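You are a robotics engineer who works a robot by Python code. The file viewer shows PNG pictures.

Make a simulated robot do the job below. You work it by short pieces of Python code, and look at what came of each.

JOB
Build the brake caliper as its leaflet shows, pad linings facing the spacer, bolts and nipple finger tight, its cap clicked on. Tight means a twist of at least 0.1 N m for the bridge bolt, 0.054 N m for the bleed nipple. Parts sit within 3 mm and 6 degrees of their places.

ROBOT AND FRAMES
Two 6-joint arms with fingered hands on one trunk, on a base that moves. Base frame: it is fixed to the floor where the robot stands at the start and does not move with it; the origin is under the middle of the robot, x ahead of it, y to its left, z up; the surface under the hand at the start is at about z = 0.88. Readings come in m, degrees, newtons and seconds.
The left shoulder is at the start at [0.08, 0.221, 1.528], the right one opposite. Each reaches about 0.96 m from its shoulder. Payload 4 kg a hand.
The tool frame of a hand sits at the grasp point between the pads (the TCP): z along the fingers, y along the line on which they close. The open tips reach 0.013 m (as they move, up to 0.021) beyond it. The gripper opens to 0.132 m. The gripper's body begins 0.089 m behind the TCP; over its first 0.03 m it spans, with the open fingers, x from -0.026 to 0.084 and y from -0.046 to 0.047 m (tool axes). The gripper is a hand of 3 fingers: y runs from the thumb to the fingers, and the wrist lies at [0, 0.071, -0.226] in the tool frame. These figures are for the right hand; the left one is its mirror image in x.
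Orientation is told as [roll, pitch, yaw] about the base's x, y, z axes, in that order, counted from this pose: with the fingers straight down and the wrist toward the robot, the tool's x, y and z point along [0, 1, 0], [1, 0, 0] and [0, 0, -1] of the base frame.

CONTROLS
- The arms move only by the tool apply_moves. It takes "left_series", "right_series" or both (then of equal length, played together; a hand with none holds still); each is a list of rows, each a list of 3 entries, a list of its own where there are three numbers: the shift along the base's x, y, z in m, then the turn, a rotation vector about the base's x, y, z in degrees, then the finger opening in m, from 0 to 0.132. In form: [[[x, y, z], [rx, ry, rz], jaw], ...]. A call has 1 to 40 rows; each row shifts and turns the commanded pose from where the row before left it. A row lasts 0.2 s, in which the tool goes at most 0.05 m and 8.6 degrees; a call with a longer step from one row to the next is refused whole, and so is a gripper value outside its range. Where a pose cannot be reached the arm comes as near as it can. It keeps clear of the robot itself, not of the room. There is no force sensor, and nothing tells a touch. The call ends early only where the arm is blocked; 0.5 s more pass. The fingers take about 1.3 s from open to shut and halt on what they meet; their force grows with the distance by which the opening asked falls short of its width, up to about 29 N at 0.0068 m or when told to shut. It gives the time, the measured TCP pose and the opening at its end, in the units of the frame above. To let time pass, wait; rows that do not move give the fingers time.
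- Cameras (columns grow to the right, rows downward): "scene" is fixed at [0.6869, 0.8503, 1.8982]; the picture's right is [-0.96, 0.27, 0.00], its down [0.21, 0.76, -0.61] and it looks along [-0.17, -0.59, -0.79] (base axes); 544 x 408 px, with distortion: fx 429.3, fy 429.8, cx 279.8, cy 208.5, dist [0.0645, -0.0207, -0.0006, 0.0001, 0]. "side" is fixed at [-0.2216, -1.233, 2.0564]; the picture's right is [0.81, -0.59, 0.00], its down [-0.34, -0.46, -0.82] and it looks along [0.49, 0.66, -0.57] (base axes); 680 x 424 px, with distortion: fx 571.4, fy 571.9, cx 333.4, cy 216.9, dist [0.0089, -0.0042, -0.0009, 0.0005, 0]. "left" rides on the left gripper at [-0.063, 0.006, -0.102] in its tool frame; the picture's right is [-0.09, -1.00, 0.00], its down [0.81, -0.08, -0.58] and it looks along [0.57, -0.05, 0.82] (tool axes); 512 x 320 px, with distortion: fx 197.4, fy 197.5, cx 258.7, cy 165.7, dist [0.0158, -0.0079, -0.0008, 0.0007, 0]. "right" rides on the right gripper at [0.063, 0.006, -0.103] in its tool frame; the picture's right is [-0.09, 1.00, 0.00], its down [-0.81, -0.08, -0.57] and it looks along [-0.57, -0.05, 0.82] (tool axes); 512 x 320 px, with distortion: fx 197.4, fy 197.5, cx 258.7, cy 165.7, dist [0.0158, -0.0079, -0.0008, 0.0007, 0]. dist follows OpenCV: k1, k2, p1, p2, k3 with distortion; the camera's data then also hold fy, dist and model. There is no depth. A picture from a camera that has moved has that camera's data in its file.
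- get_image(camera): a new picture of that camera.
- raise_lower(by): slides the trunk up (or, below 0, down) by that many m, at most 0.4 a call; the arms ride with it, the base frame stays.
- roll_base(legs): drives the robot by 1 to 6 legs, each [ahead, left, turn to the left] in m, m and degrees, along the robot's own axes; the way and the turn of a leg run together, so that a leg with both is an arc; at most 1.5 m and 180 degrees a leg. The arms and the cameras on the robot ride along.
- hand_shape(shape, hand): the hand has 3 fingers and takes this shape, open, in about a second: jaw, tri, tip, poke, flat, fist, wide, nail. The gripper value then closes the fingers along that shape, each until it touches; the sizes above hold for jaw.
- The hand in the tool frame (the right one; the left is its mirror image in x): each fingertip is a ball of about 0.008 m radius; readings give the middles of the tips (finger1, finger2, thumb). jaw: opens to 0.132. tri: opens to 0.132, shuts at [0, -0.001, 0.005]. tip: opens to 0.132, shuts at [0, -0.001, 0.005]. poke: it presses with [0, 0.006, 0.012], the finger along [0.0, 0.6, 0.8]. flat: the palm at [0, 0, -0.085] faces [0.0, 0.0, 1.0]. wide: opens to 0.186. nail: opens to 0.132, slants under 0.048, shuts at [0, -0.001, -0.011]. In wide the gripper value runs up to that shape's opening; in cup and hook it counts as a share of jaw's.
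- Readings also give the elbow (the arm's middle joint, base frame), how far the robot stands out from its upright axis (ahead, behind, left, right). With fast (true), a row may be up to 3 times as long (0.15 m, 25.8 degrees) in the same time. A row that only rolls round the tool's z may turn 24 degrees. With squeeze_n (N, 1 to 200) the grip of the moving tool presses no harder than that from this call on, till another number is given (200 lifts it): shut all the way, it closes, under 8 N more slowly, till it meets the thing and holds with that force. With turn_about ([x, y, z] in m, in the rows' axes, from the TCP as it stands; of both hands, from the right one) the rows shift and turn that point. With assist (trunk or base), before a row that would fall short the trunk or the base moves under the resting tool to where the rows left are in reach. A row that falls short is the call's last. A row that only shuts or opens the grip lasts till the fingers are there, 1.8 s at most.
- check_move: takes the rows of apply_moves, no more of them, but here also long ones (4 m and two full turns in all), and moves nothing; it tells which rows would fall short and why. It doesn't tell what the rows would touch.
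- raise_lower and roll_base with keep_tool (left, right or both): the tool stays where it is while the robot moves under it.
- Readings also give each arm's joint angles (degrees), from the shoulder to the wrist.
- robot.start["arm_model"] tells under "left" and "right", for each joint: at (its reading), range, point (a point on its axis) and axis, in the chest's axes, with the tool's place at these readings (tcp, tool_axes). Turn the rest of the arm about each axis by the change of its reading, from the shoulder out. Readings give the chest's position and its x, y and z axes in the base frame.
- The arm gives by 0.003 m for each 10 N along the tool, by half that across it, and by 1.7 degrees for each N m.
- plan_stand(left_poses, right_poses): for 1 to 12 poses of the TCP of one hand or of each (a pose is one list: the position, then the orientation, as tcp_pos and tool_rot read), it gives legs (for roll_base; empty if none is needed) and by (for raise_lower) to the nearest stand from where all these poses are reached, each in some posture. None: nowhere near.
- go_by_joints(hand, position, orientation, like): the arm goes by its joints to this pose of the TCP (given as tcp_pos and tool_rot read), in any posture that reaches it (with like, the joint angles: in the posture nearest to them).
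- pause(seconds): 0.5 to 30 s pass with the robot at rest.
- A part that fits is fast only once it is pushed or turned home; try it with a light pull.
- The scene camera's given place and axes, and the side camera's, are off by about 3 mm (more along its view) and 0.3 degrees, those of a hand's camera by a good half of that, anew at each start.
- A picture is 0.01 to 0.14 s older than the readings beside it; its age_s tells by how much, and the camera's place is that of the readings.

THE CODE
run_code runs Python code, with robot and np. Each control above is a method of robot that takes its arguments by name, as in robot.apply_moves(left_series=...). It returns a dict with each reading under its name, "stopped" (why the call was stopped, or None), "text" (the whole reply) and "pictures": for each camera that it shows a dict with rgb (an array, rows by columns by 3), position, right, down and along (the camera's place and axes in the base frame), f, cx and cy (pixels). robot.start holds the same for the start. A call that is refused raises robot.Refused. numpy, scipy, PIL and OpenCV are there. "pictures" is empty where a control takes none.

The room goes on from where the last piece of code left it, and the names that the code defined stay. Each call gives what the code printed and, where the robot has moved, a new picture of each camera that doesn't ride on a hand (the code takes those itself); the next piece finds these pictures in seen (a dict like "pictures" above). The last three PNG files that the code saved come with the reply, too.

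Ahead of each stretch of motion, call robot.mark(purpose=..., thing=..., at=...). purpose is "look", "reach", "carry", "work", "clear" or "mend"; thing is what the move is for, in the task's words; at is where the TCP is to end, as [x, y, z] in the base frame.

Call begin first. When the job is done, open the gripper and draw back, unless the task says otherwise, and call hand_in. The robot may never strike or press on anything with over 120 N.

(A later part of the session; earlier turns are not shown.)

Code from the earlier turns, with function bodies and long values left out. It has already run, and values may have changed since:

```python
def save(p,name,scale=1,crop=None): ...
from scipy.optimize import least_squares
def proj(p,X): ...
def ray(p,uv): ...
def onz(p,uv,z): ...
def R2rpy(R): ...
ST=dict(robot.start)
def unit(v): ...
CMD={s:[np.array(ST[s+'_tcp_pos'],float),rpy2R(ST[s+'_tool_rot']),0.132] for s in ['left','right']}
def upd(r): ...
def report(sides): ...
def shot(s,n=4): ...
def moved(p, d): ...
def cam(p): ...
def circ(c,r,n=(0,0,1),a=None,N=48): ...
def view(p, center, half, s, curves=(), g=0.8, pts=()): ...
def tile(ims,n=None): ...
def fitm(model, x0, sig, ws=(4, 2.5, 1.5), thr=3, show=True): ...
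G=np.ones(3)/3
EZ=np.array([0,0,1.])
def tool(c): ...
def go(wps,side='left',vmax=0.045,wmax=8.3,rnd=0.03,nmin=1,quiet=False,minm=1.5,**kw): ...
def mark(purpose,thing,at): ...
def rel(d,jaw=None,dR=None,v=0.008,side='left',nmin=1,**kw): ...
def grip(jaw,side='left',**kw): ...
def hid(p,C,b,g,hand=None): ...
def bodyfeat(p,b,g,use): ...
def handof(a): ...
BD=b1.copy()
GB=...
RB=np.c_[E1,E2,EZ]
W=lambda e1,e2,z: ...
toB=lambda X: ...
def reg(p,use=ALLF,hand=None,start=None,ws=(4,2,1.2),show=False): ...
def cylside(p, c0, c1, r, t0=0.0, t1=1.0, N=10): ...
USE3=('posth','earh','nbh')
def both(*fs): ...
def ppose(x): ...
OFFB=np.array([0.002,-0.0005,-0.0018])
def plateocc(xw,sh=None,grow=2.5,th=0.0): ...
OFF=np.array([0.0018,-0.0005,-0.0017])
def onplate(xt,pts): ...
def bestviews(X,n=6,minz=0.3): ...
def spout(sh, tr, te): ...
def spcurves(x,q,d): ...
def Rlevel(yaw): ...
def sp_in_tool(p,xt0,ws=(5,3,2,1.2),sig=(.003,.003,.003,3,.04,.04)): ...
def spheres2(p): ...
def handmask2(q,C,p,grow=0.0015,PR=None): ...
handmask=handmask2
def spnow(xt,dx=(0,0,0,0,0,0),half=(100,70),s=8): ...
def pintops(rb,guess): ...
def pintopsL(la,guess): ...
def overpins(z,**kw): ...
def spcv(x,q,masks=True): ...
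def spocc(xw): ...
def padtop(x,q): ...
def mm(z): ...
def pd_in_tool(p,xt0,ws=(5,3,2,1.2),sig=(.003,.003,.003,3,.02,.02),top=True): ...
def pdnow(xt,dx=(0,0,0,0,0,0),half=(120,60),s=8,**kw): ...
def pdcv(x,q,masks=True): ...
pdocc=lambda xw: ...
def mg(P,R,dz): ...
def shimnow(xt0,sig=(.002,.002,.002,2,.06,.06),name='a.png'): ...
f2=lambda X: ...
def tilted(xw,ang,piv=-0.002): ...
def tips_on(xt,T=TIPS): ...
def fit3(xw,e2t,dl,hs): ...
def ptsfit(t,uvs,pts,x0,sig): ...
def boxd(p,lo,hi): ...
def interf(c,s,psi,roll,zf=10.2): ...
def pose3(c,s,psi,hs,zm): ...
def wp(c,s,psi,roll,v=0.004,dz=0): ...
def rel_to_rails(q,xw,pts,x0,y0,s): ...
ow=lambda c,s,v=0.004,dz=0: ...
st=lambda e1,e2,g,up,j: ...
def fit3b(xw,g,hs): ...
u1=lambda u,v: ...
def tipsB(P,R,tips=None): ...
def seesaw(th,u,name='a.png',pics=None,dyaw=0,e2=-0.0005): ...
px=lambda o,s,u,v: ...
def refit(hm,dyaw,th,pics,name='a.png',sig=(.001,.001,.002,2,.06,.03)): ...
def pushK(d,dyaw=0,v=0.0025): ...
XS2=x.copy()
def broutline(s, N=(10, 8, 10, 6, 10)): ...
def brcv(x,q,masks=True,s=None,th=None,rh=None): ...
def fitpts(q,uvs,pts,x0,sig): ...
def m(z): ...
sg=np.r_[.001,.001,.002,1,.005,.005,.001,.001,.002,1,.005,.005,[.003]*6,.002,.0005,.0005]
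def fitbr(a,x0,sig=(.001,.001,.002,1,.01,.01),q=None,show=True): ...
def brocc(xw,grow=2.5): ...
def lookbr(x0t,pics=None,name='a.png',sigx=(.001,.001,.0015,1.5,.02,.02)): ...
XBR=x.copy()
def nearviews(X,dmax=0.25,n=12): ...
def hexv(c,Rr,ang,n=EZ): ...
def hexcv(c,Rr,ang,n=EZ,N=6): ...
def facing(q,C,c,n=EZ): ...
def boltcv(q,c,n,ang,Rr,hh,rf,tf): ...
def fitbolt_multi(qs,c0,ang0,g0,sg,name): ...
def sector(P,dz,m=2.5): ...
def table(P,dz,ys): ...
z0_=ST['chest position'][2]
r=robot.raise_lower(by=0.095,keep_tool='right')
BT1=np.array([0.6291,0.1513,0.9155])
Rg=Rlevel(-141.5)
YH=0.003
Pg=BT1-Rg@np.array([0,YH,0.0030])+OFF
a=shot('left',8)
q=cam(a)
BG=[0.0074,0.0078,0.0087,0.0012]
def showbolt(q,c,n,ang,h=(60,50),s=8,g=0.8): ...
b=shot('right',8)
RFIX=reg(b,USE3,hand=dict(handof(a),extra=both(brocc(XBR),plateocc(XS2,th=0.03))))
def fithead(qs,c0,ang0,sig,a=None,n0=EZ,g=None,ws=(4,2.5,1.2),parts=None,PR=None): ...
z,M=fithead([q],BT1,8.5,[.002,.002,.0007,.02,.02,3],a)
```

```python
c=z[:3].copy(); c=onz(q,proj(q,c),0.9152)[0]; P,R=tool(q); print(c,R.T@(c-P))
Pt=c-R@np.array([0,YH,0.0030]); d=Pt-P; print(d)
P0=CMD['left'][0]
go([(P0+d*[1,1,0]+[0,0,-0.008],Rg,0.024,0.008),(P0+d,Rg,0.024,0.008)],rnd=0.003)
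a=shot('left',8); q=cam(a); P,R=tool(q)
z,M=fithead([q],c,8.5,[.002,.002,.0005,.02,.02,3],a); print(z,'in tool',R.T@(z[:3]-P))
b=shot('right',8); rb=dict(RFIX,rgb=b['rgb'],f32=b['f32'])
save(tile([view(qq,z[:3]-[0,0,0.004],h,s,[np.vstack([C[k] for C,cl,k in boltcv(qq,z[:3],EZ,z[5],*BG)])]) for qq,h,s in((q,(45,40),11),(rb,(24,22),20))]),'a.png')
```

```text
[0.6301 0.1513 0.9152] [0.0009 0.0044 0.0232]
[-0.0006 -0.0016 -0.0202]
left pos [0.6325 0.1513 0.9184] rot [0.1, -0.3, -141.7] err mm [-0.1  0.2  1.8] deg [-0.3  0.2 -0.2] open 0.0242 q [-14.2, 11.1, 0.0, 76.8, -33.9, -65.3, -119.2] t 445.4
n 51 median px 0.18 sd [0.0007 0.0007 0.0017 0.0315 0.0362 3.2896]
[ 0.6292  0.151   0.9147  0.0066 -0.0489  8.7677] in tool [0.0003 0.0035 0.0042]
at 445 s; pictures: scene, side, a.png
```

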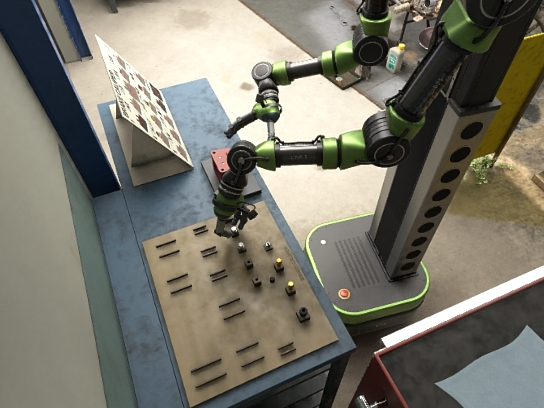

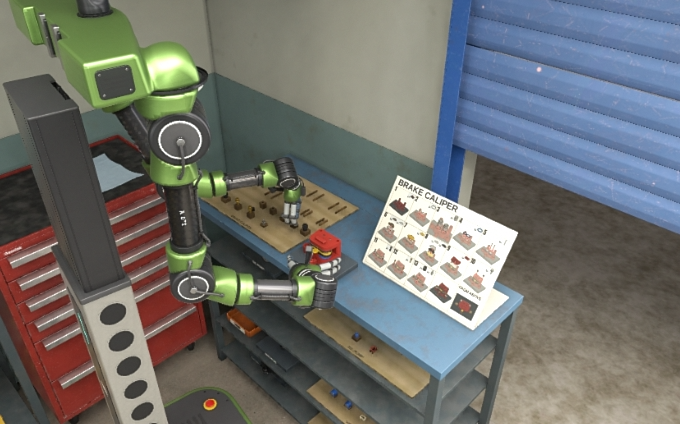

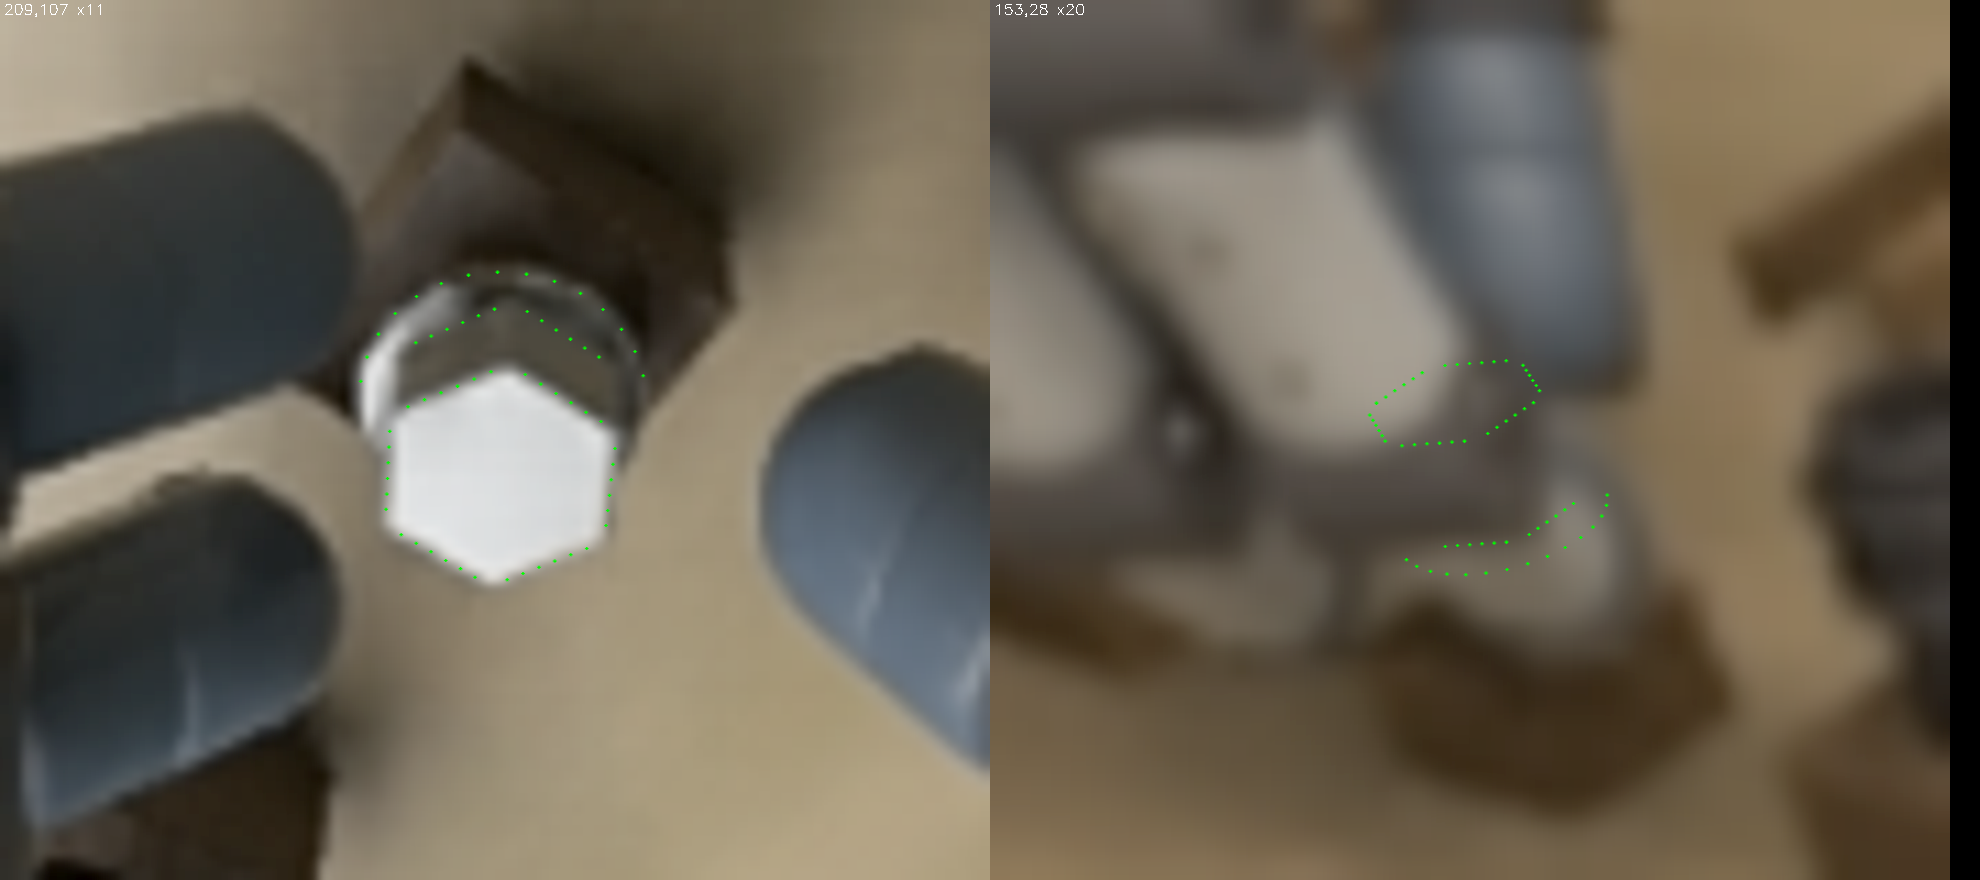

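```python
rel(Rg@np.array([0.0003,0.0003,0.0008]),v=0.002,quiet=True)
grip(0.0,squeeze_n=12)
a=shot('left',8); q=cam(a); P,R=tool(q)
z,M=fithead([q],z[:3],8.5,[.002,.002,.0007,.03,.03,4],a); print(z,'in tool',R.T@(z[:3]-P))
save(view(q,z[:3]-[0,0,0.004],(45,40),12,[np.vstack([k[1][k[4]] for k in M])]),'a.png')
```

```text
opening 0.0053 [[-0.0121, 0.0119, 0.0047], [0.0118, 0.0074, 0.005], [0.0, -0.0088, 0.0029]] [0.6313, 0.154, 0.9167] t 447.5
n 22 median px 0.15 sd [0.0008 0.0009 0.0021 0.0543 0.0467 5.7032]
[ 0.6289  0.1494  0.9157  0.0008 -0.1106 10.4375] in tool [-0.0005  0.0046  0.0018]
at 447 s; pictures: scene, side, a.png
```

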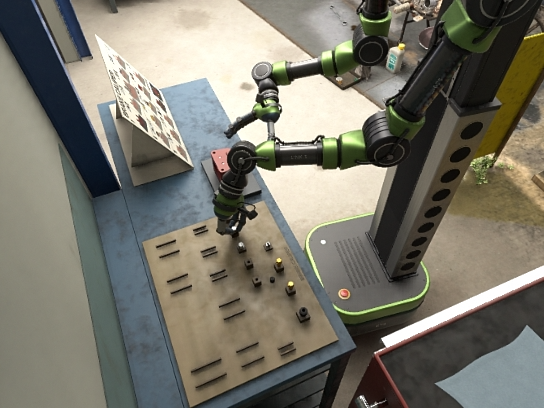

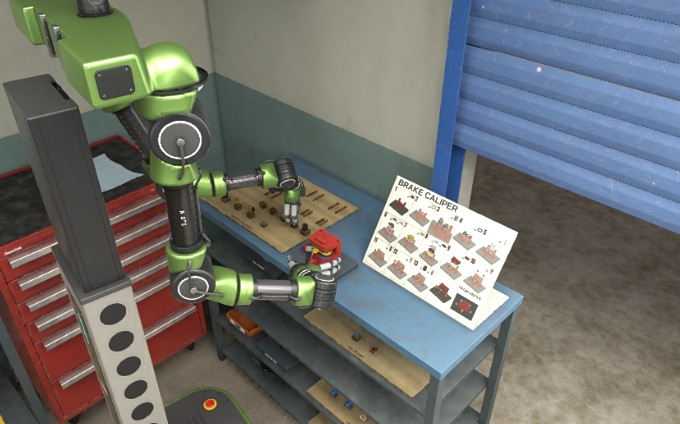

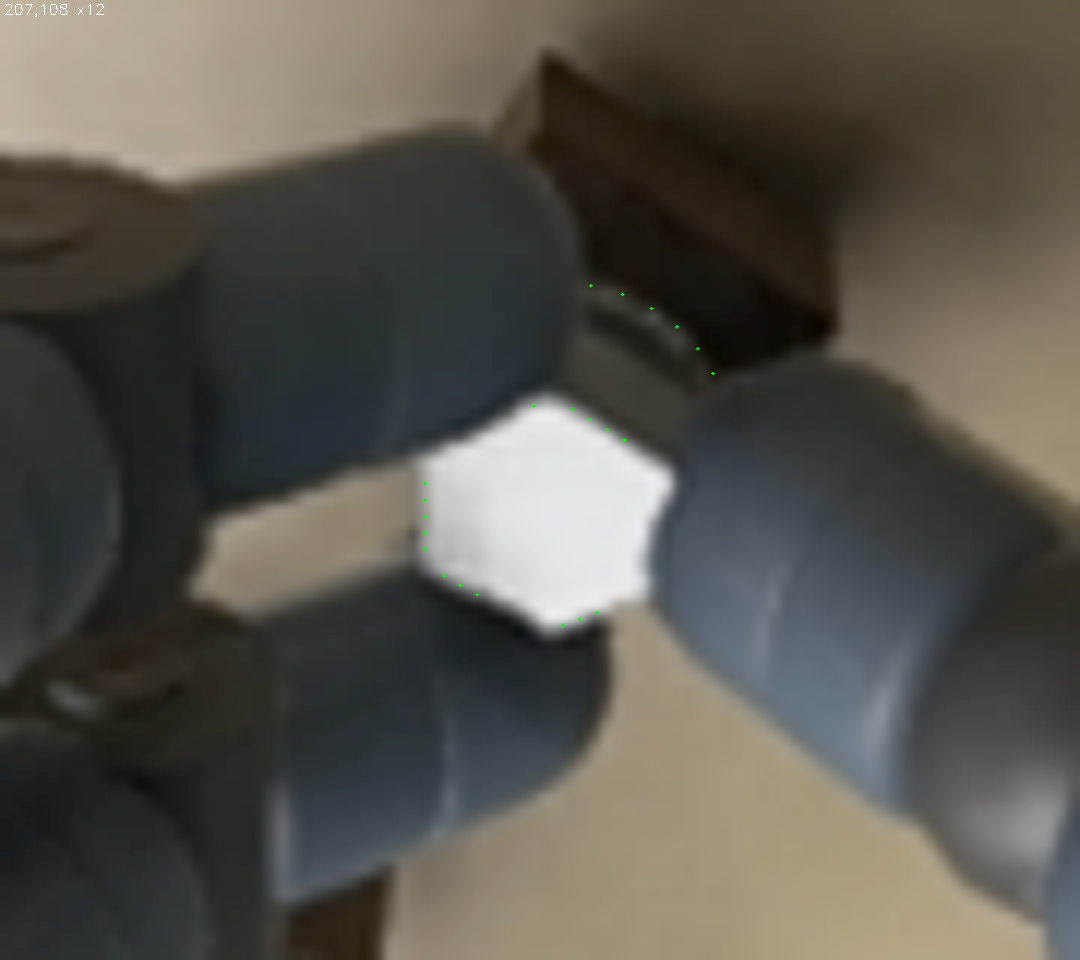

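```python
ht=np.array([-0.0005,0.0044,0.0025])
HP=W(0.039,0.038,0.045); Rs=Rlevel(-80.5)
Pt=HP+[0,0,0.035]-Rs@ht
print(mg(Pt,Rs,0),mg(Pt-[0,0,0.022],Rs,0))
mark('carry','first bridge bolt',Pt-[0,0,0.022])
P0=CMD['left'][0]
go([(P0+[0,0,0.02],Rg,0,0.008),(np.array([0.632,0.12,1.0]),Rlevel(-120),0,0.04),(Pt+OFFB+[0,0.02,0.012],Rs,0,0.04),(Pt+OFFB,Rs,0,0.015)],rnd=0.015,minm=0.8)
a,b=shot('left',8),shot('right',8); q=cam(a); P,R=tool(q); rb=dict(RFIX,rgb=b['rgb'],f32=b['f32']); print(a['tips'])
c=P+R@ht
save(tile([view(q,c-[0,0,0.01],(110,100),4),view(rb,c-[0,0,0.018],(40,34),12,g=0.75)]),'a.png')
```

```text
(np.float64(-1.8), [-32, 33, 0, 59, -33, -117, -58]) (np.float64(1.6), [-32, 33, 0, 55, -32, -113, -55])
Traceback (most recent call last):
  File "code341", line 7, in <module>
    go([(P0+[0,0,0.02],Rg,0,0.008),(np.array([0.632,0.12,1.0]),Rlevel(-120),0,0.04),(Pt+OFFB+[0,0.02,0.012],Rs,0,0.04),(Pt+OFFB,Rs,0,0.015)],rnd=0.015,minm=0.8)
    ~~^^^^^^^^^^^^^^^^^^^^^^^^^^^^^^^^^^^^^^^^^^^^^^^^^^^^^^^^^^^^^^^^^^^^^^^^^^^^^^^^^^^^^^^^^^^^^^^^^^^^^^^^^^^^^^^^^^^^^^^^^^^^^^^^^^^^^^^^^^^^^^^^^^^^^^^^^^
  File "code31", line 4, in go
    if w<minm: raise RuntimeError('joint margin %.1f %s'%(w,[q.round() for q in Q[::3]]))
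               ^^^^^^^^^^^^^^^^^^^^^^^^^^^^^^^^^^^^^^^^^^^^^^^^^^^^^^^^^^^^^^^^^^^^^^^^^^
RuntimeError: joint margin -2.6 [array([ -14.,   12.,    0.,   76.,  -34.,  -65., -119.]), array([ -15.,   12.,    0.,   80.,  -35.,  -72., -117.]), array([-21.,  18.,   0.,  81., -40., -94., -99.]), array([ -27.,   26.,    0.,   71.,  -39., -111.,  -75.]), array([ -31.,   33.,    0.,   59.,  -33., -117.,  -58.])]
at 447 s; pictures: none, as the robot has not moved
```

```python
Rs=Rlevel(-92); Pt=HP+[0,0,0.035]-Rs@ht; print(mg(Pt,Rs,0))
go([(P0+[0,0,0.02],Rg,0,0.008),(np.array([0.632,0.12,1.0]),Rlevel(-125),0,0.04),(Pt+OFFB+[0,0.02,0.010],Rlevel(-97),0,0.04),(Pt+OFFB,Rs,0,0.015)],rnd=0.015,minm=0.8)
a,b=shot('left',8),shot('right',8); q=cam(a); P,R=tool(q); rb=dict(RFIX,rgb=b['rgb'],f32=b['f32']); print(a['tips'])
c=P+R@ht
save(tile([view(q,c-[0,0,0.01],(120,100),4),view(rb,c-[0,0,0.018],(40,34),12,g=0.75)]),'a.png')
```

```text
(np.float64(3.1), [-32, 31, 0, 63, -37, -112, -68])
left pos [ 0.6229 -0.0149  1.0109] rot [0.2, 0.2, -92.0] err mm [-0.7  1.5  0.6] deg [ 0.2 -0.2 -0. ] open 0.004 q [-32.7, 30.5, 0.0, 63.4, -36.9, -112.2, -67.9] t 450.4
[[-0.0123, 0.011, 0.0049], [0.0118, 0.0068, 0.0041], [-0.0002, -0.0084, 0.0031]]
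at 450 s; pictures: scene, side, a.png
```

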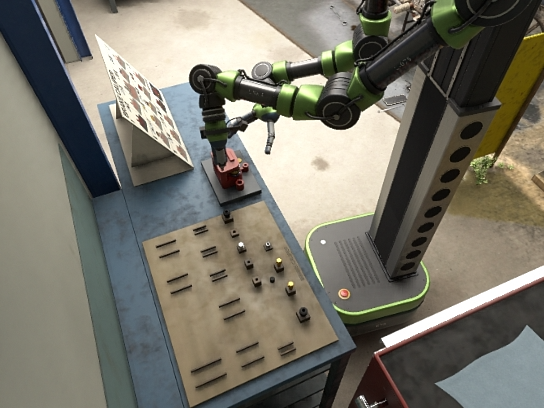

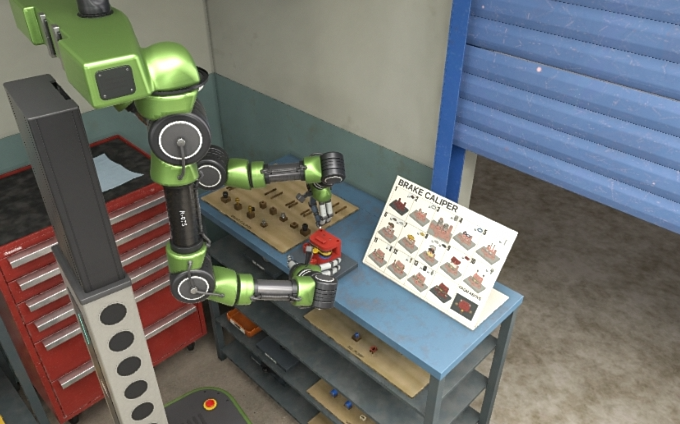

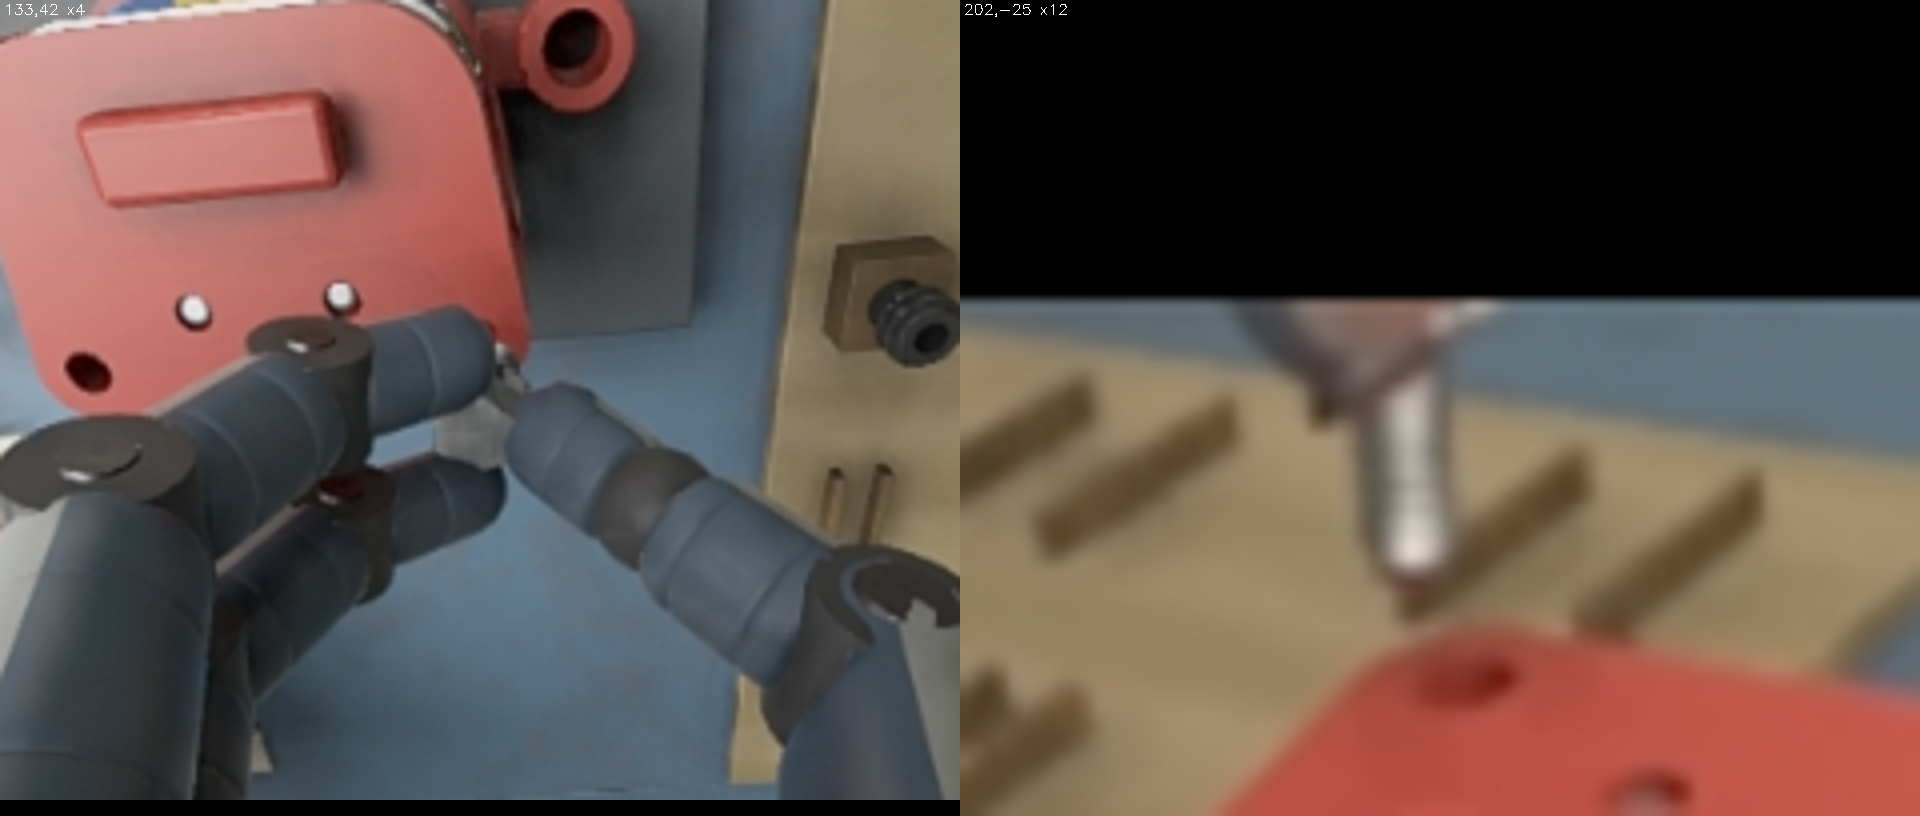

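```python
def regB(p,a,start=None,extra=None,use=('earh','nbh'),show=False):
    # register a hand picture on the body's holes and on the placed bridge
    c=cam(p) if start is None else dict(start,rgb=p['rgb'],f32=p['f32']); H=handof(a)
    hm=lambda q,C: handmask(q,C,a,grow=0.002,PR=(H['P'],H['R']))
    H['extra']=both(brocc(XBR),hm,plateocc(XS2,th=0.03),*([extra] if extra else []))
    Fs=bodyfeat(c,BD,GB,use); fm=[m&hid(c,C,BD,GB,H) for C,m,k in Fs]
    Cs,Ms=brcv(XBR,c); Ms=[k&hm(c,C)&(extra(c,C) if extra else True) for C,k in zip(Cs,Ms)]
    o,A_=ppose(XBR); Ms[-1]=Ms[-1]&False
    m=lambda x:(lambda q:[(q,C,G,True,k) for (C,_,_),k in zip(Fs,fm)]+[(q,C,'any',True,k) for C,k in zip(Cs,Ms)])(moved(c,x))
    x,E=fitm(m,np.zeros(6),[.001]*3+[.003]*3,ws=(4,2,1.2),thr=2.5,show=show); q=moved(c,x); q['feat']=np.vstack([k[1][k[4]] for k in m(x)]); q['corr']=x; return q
la=regB(a,a,show=True); print(la['corr']*1e3); P,R=tool(la); c=P+R@ht; print(toB(c)*1e3)
mod=lambda q,t,n: np.vstack([C[k] for C,cl,k in boltcv(q,t,n,R2rpy(R)[2]+152,*BG)]+[circ(t-n*0.0278,0.0035,n,N=16)])
save(tile([view(la,c-[0,0,0.01],(32,32),14,[la['feat'],circ(HP,0.0043,N=16)],g=0.6),view(rb,c-[0,0,0.022],(22,20),22,[mod(rb,c,EZ),circ(HP,0.0043,N=16)],g=0.8)]),'a.png')
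save(view(la,c-[0,0,0.01],(200,130),4,[la['feat']],g=0.8),'b.png')
```

```text
n 110 median px 0.17 sd [0.0008 0.0007 0.0005 0.0044 0.0048 0.0031]
[ 0.9815 -0.5612  1.2282  7.6436  1.1134  6.2516]
[39.9261 38.5351 79.0176]
at 450 s; pictures: a.png, b.png
```

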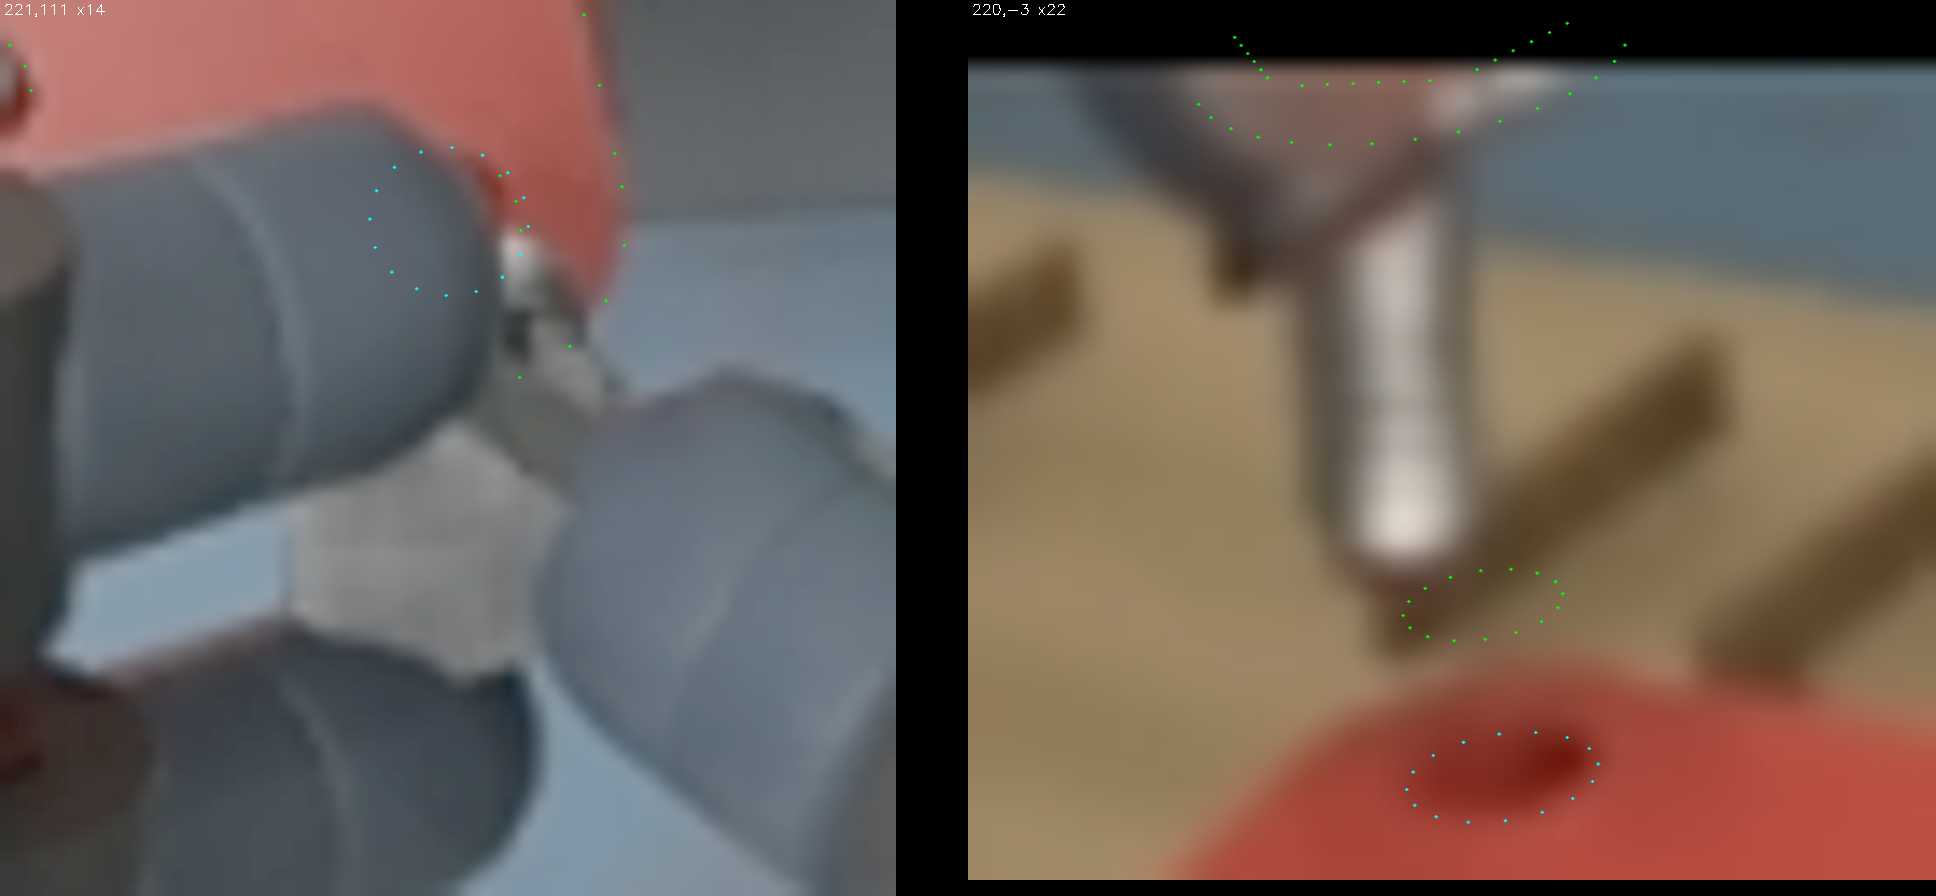

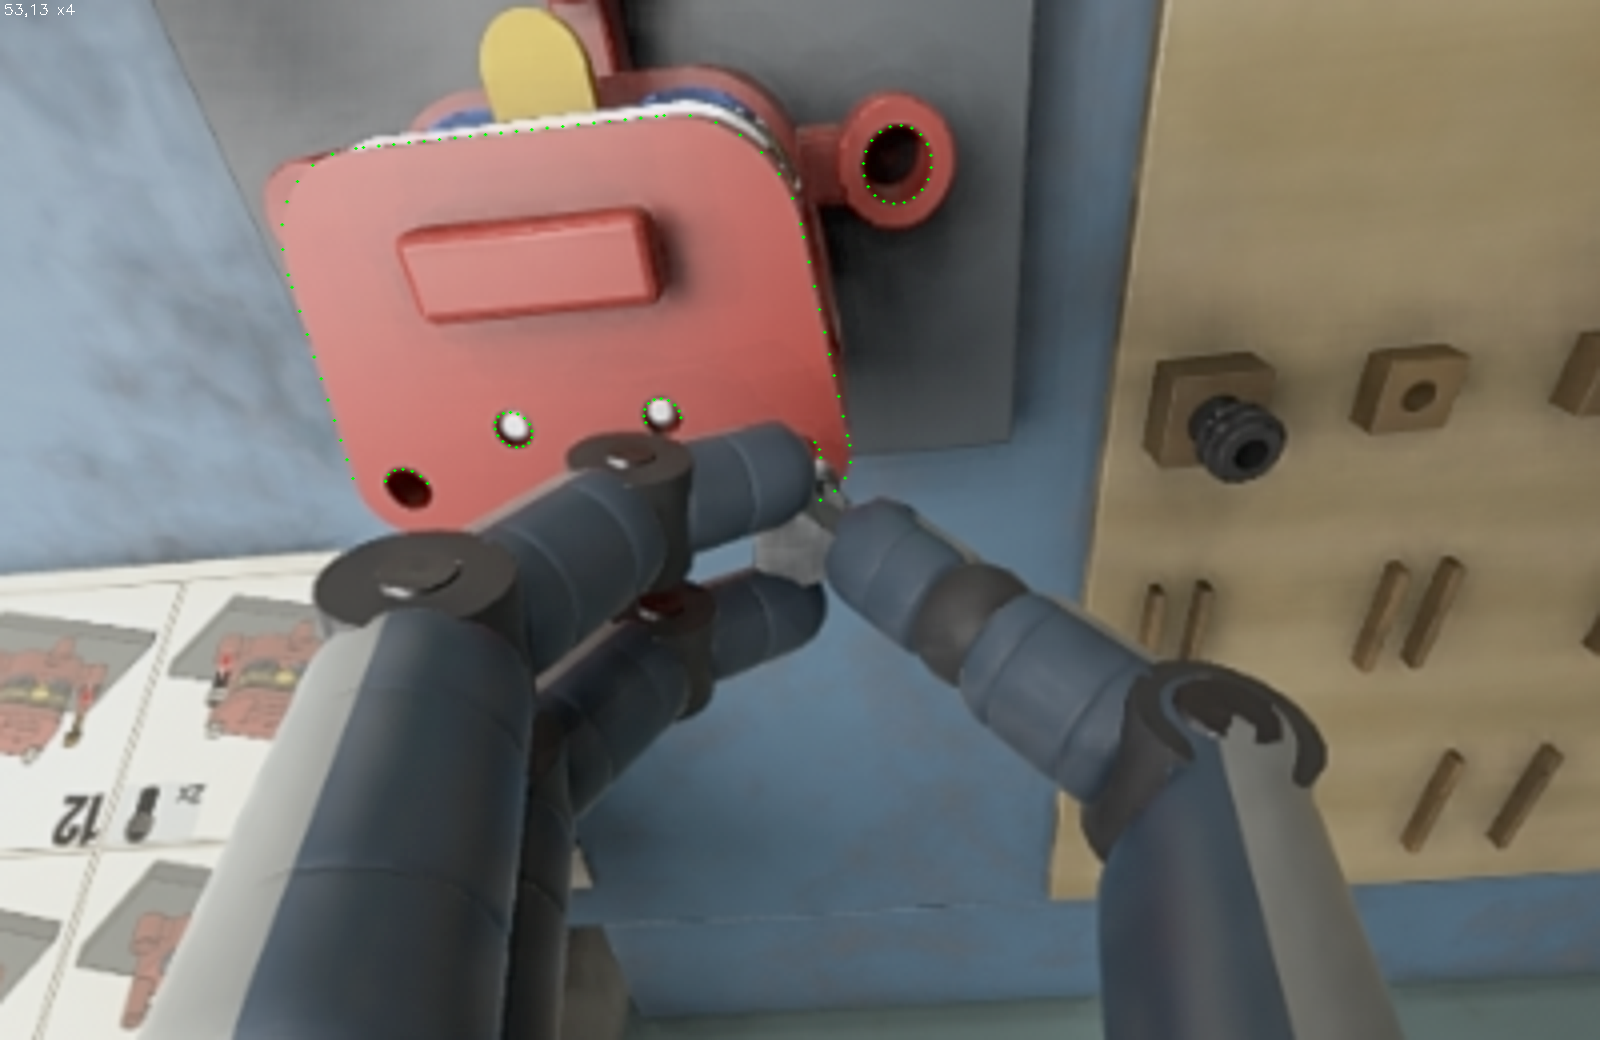

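```python
BG=[0.0073,0.0078,0.0087,0.0012]; SHK=[0.0038,0.0275]
def boltall(z,la,rb,sh=None):
    sh=sh or SHK; c=z[:3]; n=unit([z[3],z[4],1]); o=[]
    for i,(C,cl,k) in enumerate(boltcv(la,c,n,z[5],*BG)):
        if i<6 or i==12: o.append((la,C,'any',cl,k))
    for L in cylside(rb,c-n*0.012,c-n*(sh[1]-0.003),sh[0],0,1,N=14): o.append((rb,L,'any',False,np.ones(14,bool)))
    C,cl,k=boltcv(rb,c,n,z[5],*BG)[12]; o.append((rb,C,'any',True,k))
    return o
def fitbolt(la,rb,a,z0,sig,name='a.png',zmin=0.046,ws=(3,2,1.2),grow=0.0):
    PR=tool(la); mk=[k[4]&handmask(k[0],k[1],a,grow=(grow-0.0012 if k[0] is la else grow+0.0005),PR=PR)&(k[1][:,2]>BD[2]+zmin) for k in boltall(z0,la,rb)]
    m=lambda z:[k[:4]+(mm,) for k,mm in zip(boltall(z,la,rb,[z[6],SHK[1]]),mk)]
    z,E=fitm(m,np.r_[z0[:6],SHK[0]],np.r_[sig,0.0002],ws=ws); M=m(z); n=unit([z[3],z[4],1]); tip=z[:3]-n*SHK[1]
    print('head',toB(z[:3])*1e3,'tip',toB(tip)*1e3,'tilt deg',np.degrees(RB.T@n)[:2],'hex',z[5]%60,'r',z[6]); print('in tool',PR[1].T@(z[:3]-PR[0])*1e3,PR[1].T@n)
    save(tile([view(q,z[:3]-n*dz,h,s,[np.vstack([k[1][k[4]] for k in M if k[0] is q]),circ(tip,0.003,n,N=12),circ(HP,0.0043,N=16)],g=0.7) for q,dz,h,s in((la,0.008,(32,32),14),(rb,0.018,(24,24),19))]),name)
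    return z[:6]
pts=np.array([px((221,111),14,*u) for u in((455,422),(568,505),(465,686),(292,612),(293,497))])
V=onz(la,pts,c[2]); d=V-c; an=np.degrees(np.arctan2(d[:,1],d[:,0])); print(an%60,np.linalg.norm(d,axis=1))
ctr=onz(la,(pts[0]+pts[2])/2,c[2])[0]; print(toB(ctr)*1e3)
tipr=px((220,-3),22,1405-968,560); v=ray(rb,tipr)[0]; o=rb['position']; t0=o+v*((ctr-EZ*0.026-o)@v); print(toB(t0)*1e3); n0=unit(ctr-t0)
zb=fitbolt(la,rb,a,np.r_[ctr,n0[0]/n0[2],n0[1]/n0[2],np.median(an%60)],[.001,.001,.001,.08,.08,4])
```

```text
[59.5892 58.8715  8.3818 55.3074  9.075 ] [0.0067 0.0059 0.0069 0.0077 0.0074]
[39.8815 39.0616 79.0176]
[38.2671 41.1272 53.1401]
n 48 median px 0.19 sd [0.0008 0.0002 0.0014 0.0465 0.0675 5.8716 0.0002]
head [40.3207 38.559  79.6769] tip [35.9171 39.2396 52.5403] tilt deg [ 9.1749 -1.418 ] hex 52.81652630228893 r 0.0014595890869741057
in tool [-0.1193  4.3     1.8396] [ 0.1578 -0.0107 -0.9874]
at 450 s; pictures: a.png
```

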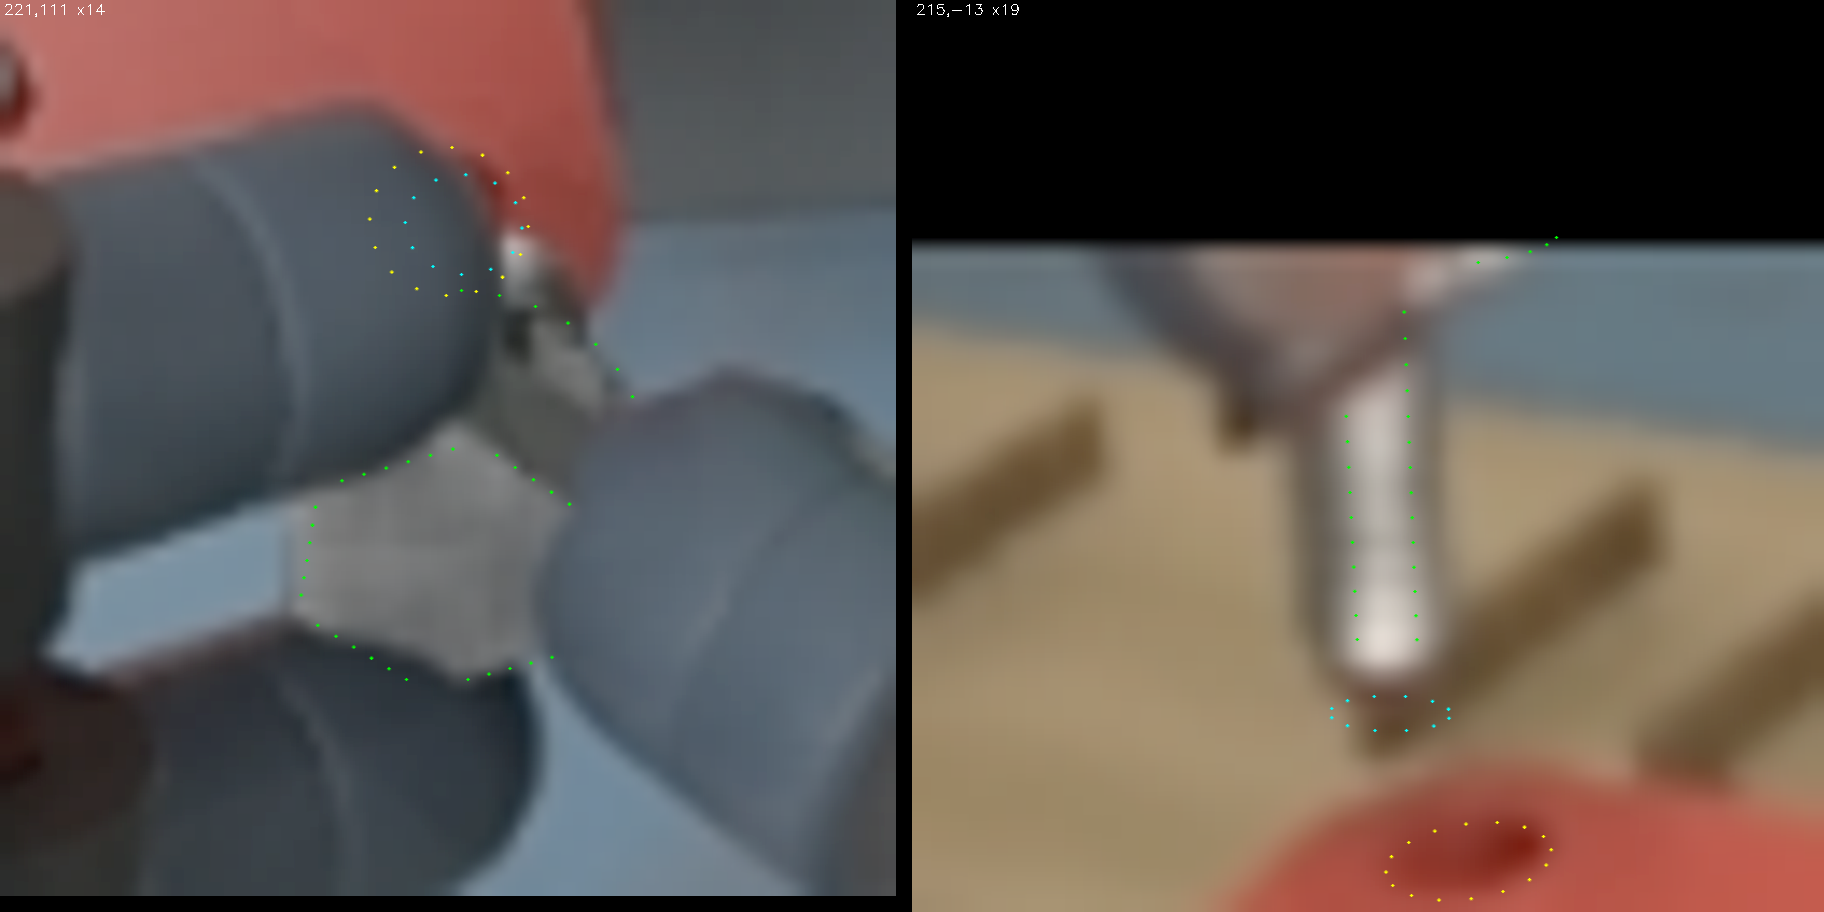

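```python
def raydist(q,uv,c,n):
    # signed distance between the pixel's ray and the axis, and the place along the axis
    v=ray(q,uv)[0]; o=q['position']; w=unit(np.cross(v,n)); s=np.linalg.lstsq(np.c_[v,-n],c-o,rcond=None)[0]; return (o-c)@w,s[1]
def manbolt(la,rb,corners,lsil,rmid,z0,sig,r=0.0038):
    def f(z):
        c=z[:3]; n=unit([z[3],z[4],1]); V=proj(la,hexv(c,BG[0]+0.0001,z[5],n)); o=[]
        for u in corners: o+=list((V[np.argmin(np.linalg.norm(V-u,axis=1))]-u)/0.5)
        for u in lsil: o.append((abs(raydist(la,u,c,n)[0])-r)/0.0004)
        for u in rmid: o.append(raydist(rb,u,c,n)[0]/0.0002)
        return np.r_[o,(z-z0)/sig]
    s=least_squares(f,z0,x_scale=sig); z=s.x; n=unit([z[3],z[4],1]); PR=tool(la); print('res',np.round(s.fun,1))
    print('head',toB(z[:3])*1e3,'tip',toB(z[:3]-n*SHK[1])*1e3,'tilt deg',np.degrees(RB.T@n)[:2],'hex',z[5]%60,'in tool',PR[1].T@(z[:3]-PR[0])*1e3,PR[1].T@n); return z
def drawbolt(la,rb,z,name='a.png',H=None):
    c=z[:3]; n=unit([z[3],z[4],1]); H=HP if H is None else H
    cv=lambda q:[np.vstack([C[k] for C,cl,k in boltcv(q,c,n,z[5],*BG)]),np.vstack(cylside(q,c-n*0.009,c-n*SHK[1],SHK[0],N=10)+[circ(c-n*SHK[1],SHK[0]-0.0005,n,N=16)]),circ(H,0.0043,N=16)]
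    save(tile([view(q,c-n*dz,h,s,cv(q),g=0.7) for q,dz,h,s in((la,0.008,(32,32),14),(rb,0.018,(24,24),19))]),name)
z0=np.r_[ctr,0.05,-0.08,2]
zb=manbolt(la,rb,[pts[0],pts[1],pts[2],pts[3],pts[4]],[px((221,111),14,548,250),px((221,111),14,580,295)],[px((215,-13),19,1372-912,420),px((215,-13),19,1384-912,640)],z0,np.array([.002,.002,.0008,.15,.15,10]))
drawbolt(la,rb,zb)
```

```text
res [-2.2  0.3  2.9 -0.7 -2.5  0.3  2.   1.2  0.4 -1.1 -2.   2.7 -0.8  0.7  0.2 -0.4 -0.1  0.5  0.1  0.1]
head [40.2501 38.2913 78.9435] tip [37.0047 40.5998 51.7334] tilt deg [ 6.7618 -4.8097] hex 2.810204431737411 in tool [-0.1362  4.5803  2.5715] [ 0.1273  0.0552 -0.9903]
at 450 s; pictures: a.png
```

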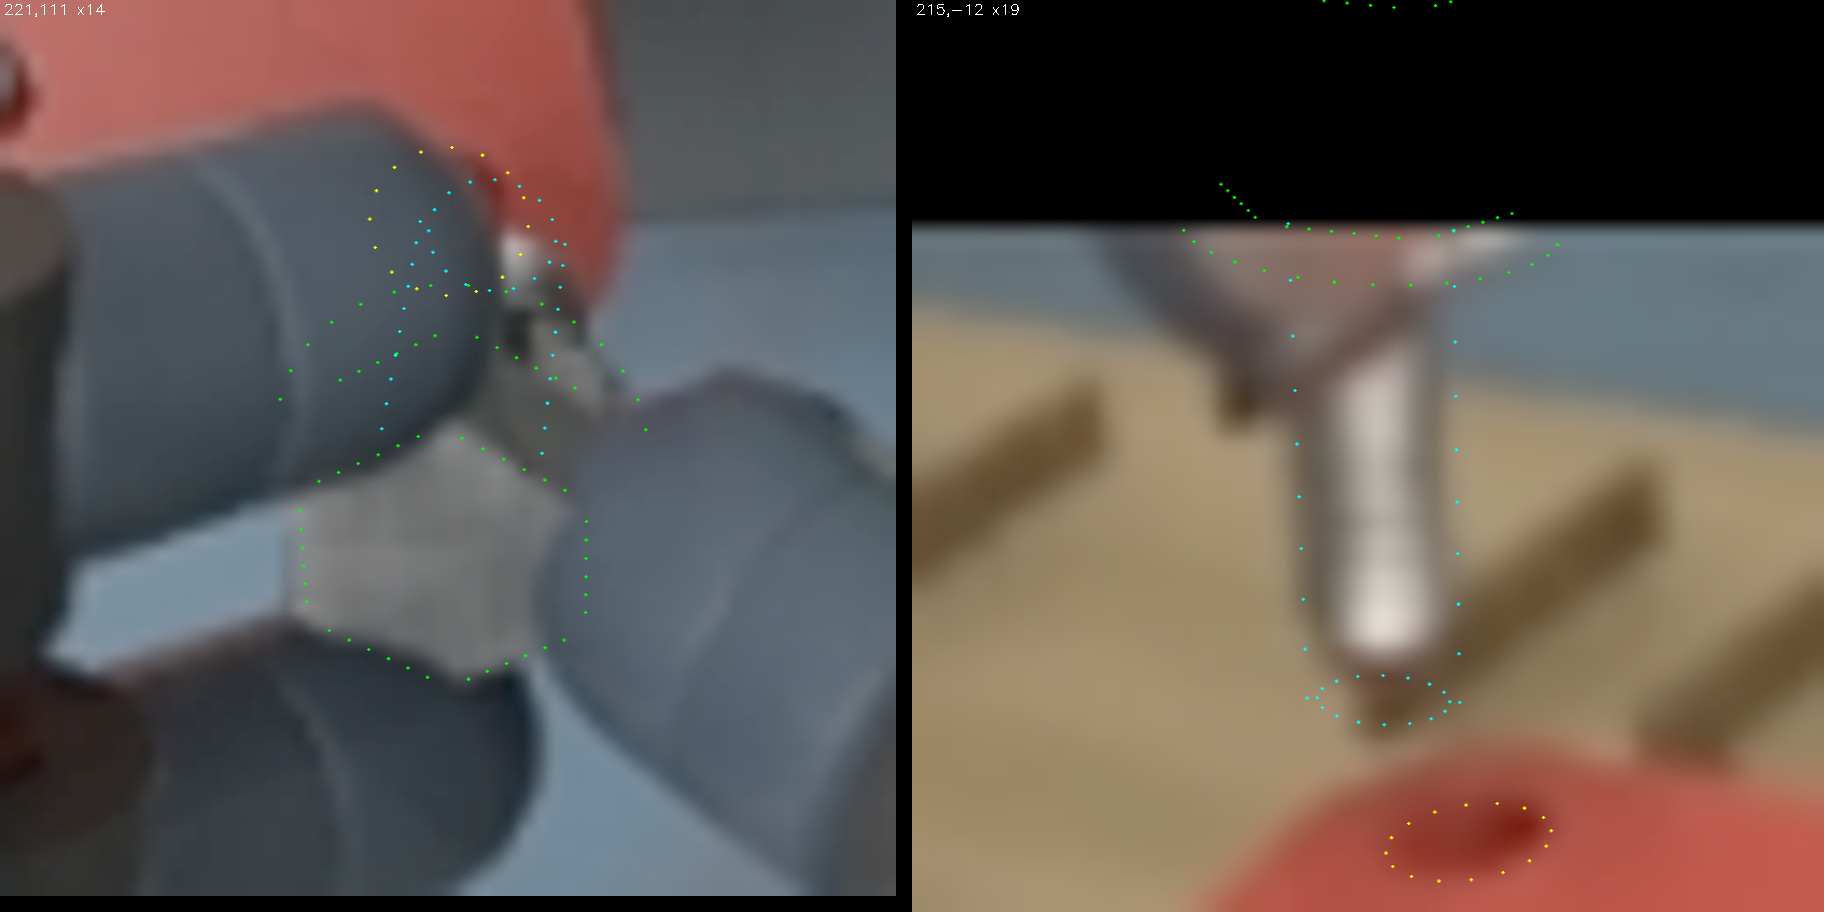

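```python
def circdist(q,uv,c,r,n):
    U=proj(q,circ(c,r,n,N=180)); return np.linalg.norm(U-uv,axis=1).min()
Lp=lambda u,v: px((221,111),14,u,v); Rp=lambda u,v: px((215,-13),19,u-912,v)
def f(z):
    c=z[:3]; n=unit([z[3],z[4],1]); L=z[6]; V=proj(la,hexv(c,z[7],z[5],n)); o=[]
    for u in (pts[0],pts[1],pts[2],pts[3]): o+=list((V[np.argmin(np.linalg.norm(V-u,axis=1))]-u)/0.5)
    for u in (Lp(510,232),Lp(548,252),Lp(580,295)): o.append(circdist(la,u,c-n*(L-0.001),0.0038,n)/0.6)
    for u in (Lp(600,360),Lp(622,398)): o.append(circdist(la,u,c-n*0.009,0.0087,n)/0.6)
    for u in (Rp(1372,420),Rp(1384,640)): o.append(raydist(rb,u,c,n)[0]/0.00015)
    o.append(circdist(rb,Rp(1387,690),c-n*L,0.003,n)/0.5)
    for u in (Rp(1525,255),Rp(1450,300)): o.append(circdist(rb,u,c-n*0.009,0.0087,n)/0.6)
    return np.r_[o,(z-z0)/sg]
for L0 in (0.025,0.027):
    z0=np.r_[ctr+[0,0,0.001],0.02,-0.08,2,L0,0.0073]; sg=np.array([.003,.003,.002,.15,.15,10,0.001,0.0002])
    s=least_squares(f,z0,x_scale=sg); z=s.x; n=unit([z[3],z[4],1]); PR=tool(la); print('res',np.round(s.fun,1))
    print('head',toB(z[:3])*1e3,'tip',toB(z[:3]-n*z[6])*1e3,'tilt deg',np.degrees(RB.T@n)[:2],'hex',z[5]%60,z[6:],'in tool',PR[1].T@(z[:3]-PR[0])*1e3,PR[1].T@n)
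SHK[1]=z[6]; zb=z[:6].copy(); drawbolt(la,rb,zb)
```

```text
res [-2.  -0.2  2.1 -0.4 -3.2  0.8  2.1  0.8  0.6  1.2  0.1  1.3  1.8 -0.8 -0.1  1.2  0.9  0.6 -0.  -0.3 -0.1  0.2 -0.2 -0.   1.  -0.9]
head [39.7449 38.2783 79.7387] tip [38.8492 41.3558 53.9119] tilt deg [ 1.9718 -6.7754] hex 1.909428137787711 [0.026  0.0071] in tool [-0.6337  4.6819  1.7779] [ 0.0515  0.1044 -0.9932]
res [-2.1 -0.3  2.  -0.4 -3.3  0.9  2.   0.8  0.7  1.4  0.4  1.2  1.8 -0.7 -0.3  0.7  0.6  0.8 -0.  -0.3 -0.1  0.1 -0.2 -0.  -0.5 -1. ]
head [39.645  38.2686 79.9066] tip [39.0019 41.4756 53.6554] tilt deg [ 1.3929 -6.9459] hex 1.8989259173235757 [0.0265 0.0071] in tool [-0.7307  4.7089  1.6102] [ 0.0421  0.1091 -0.9931]
at 450 s; pictures: a.png
```

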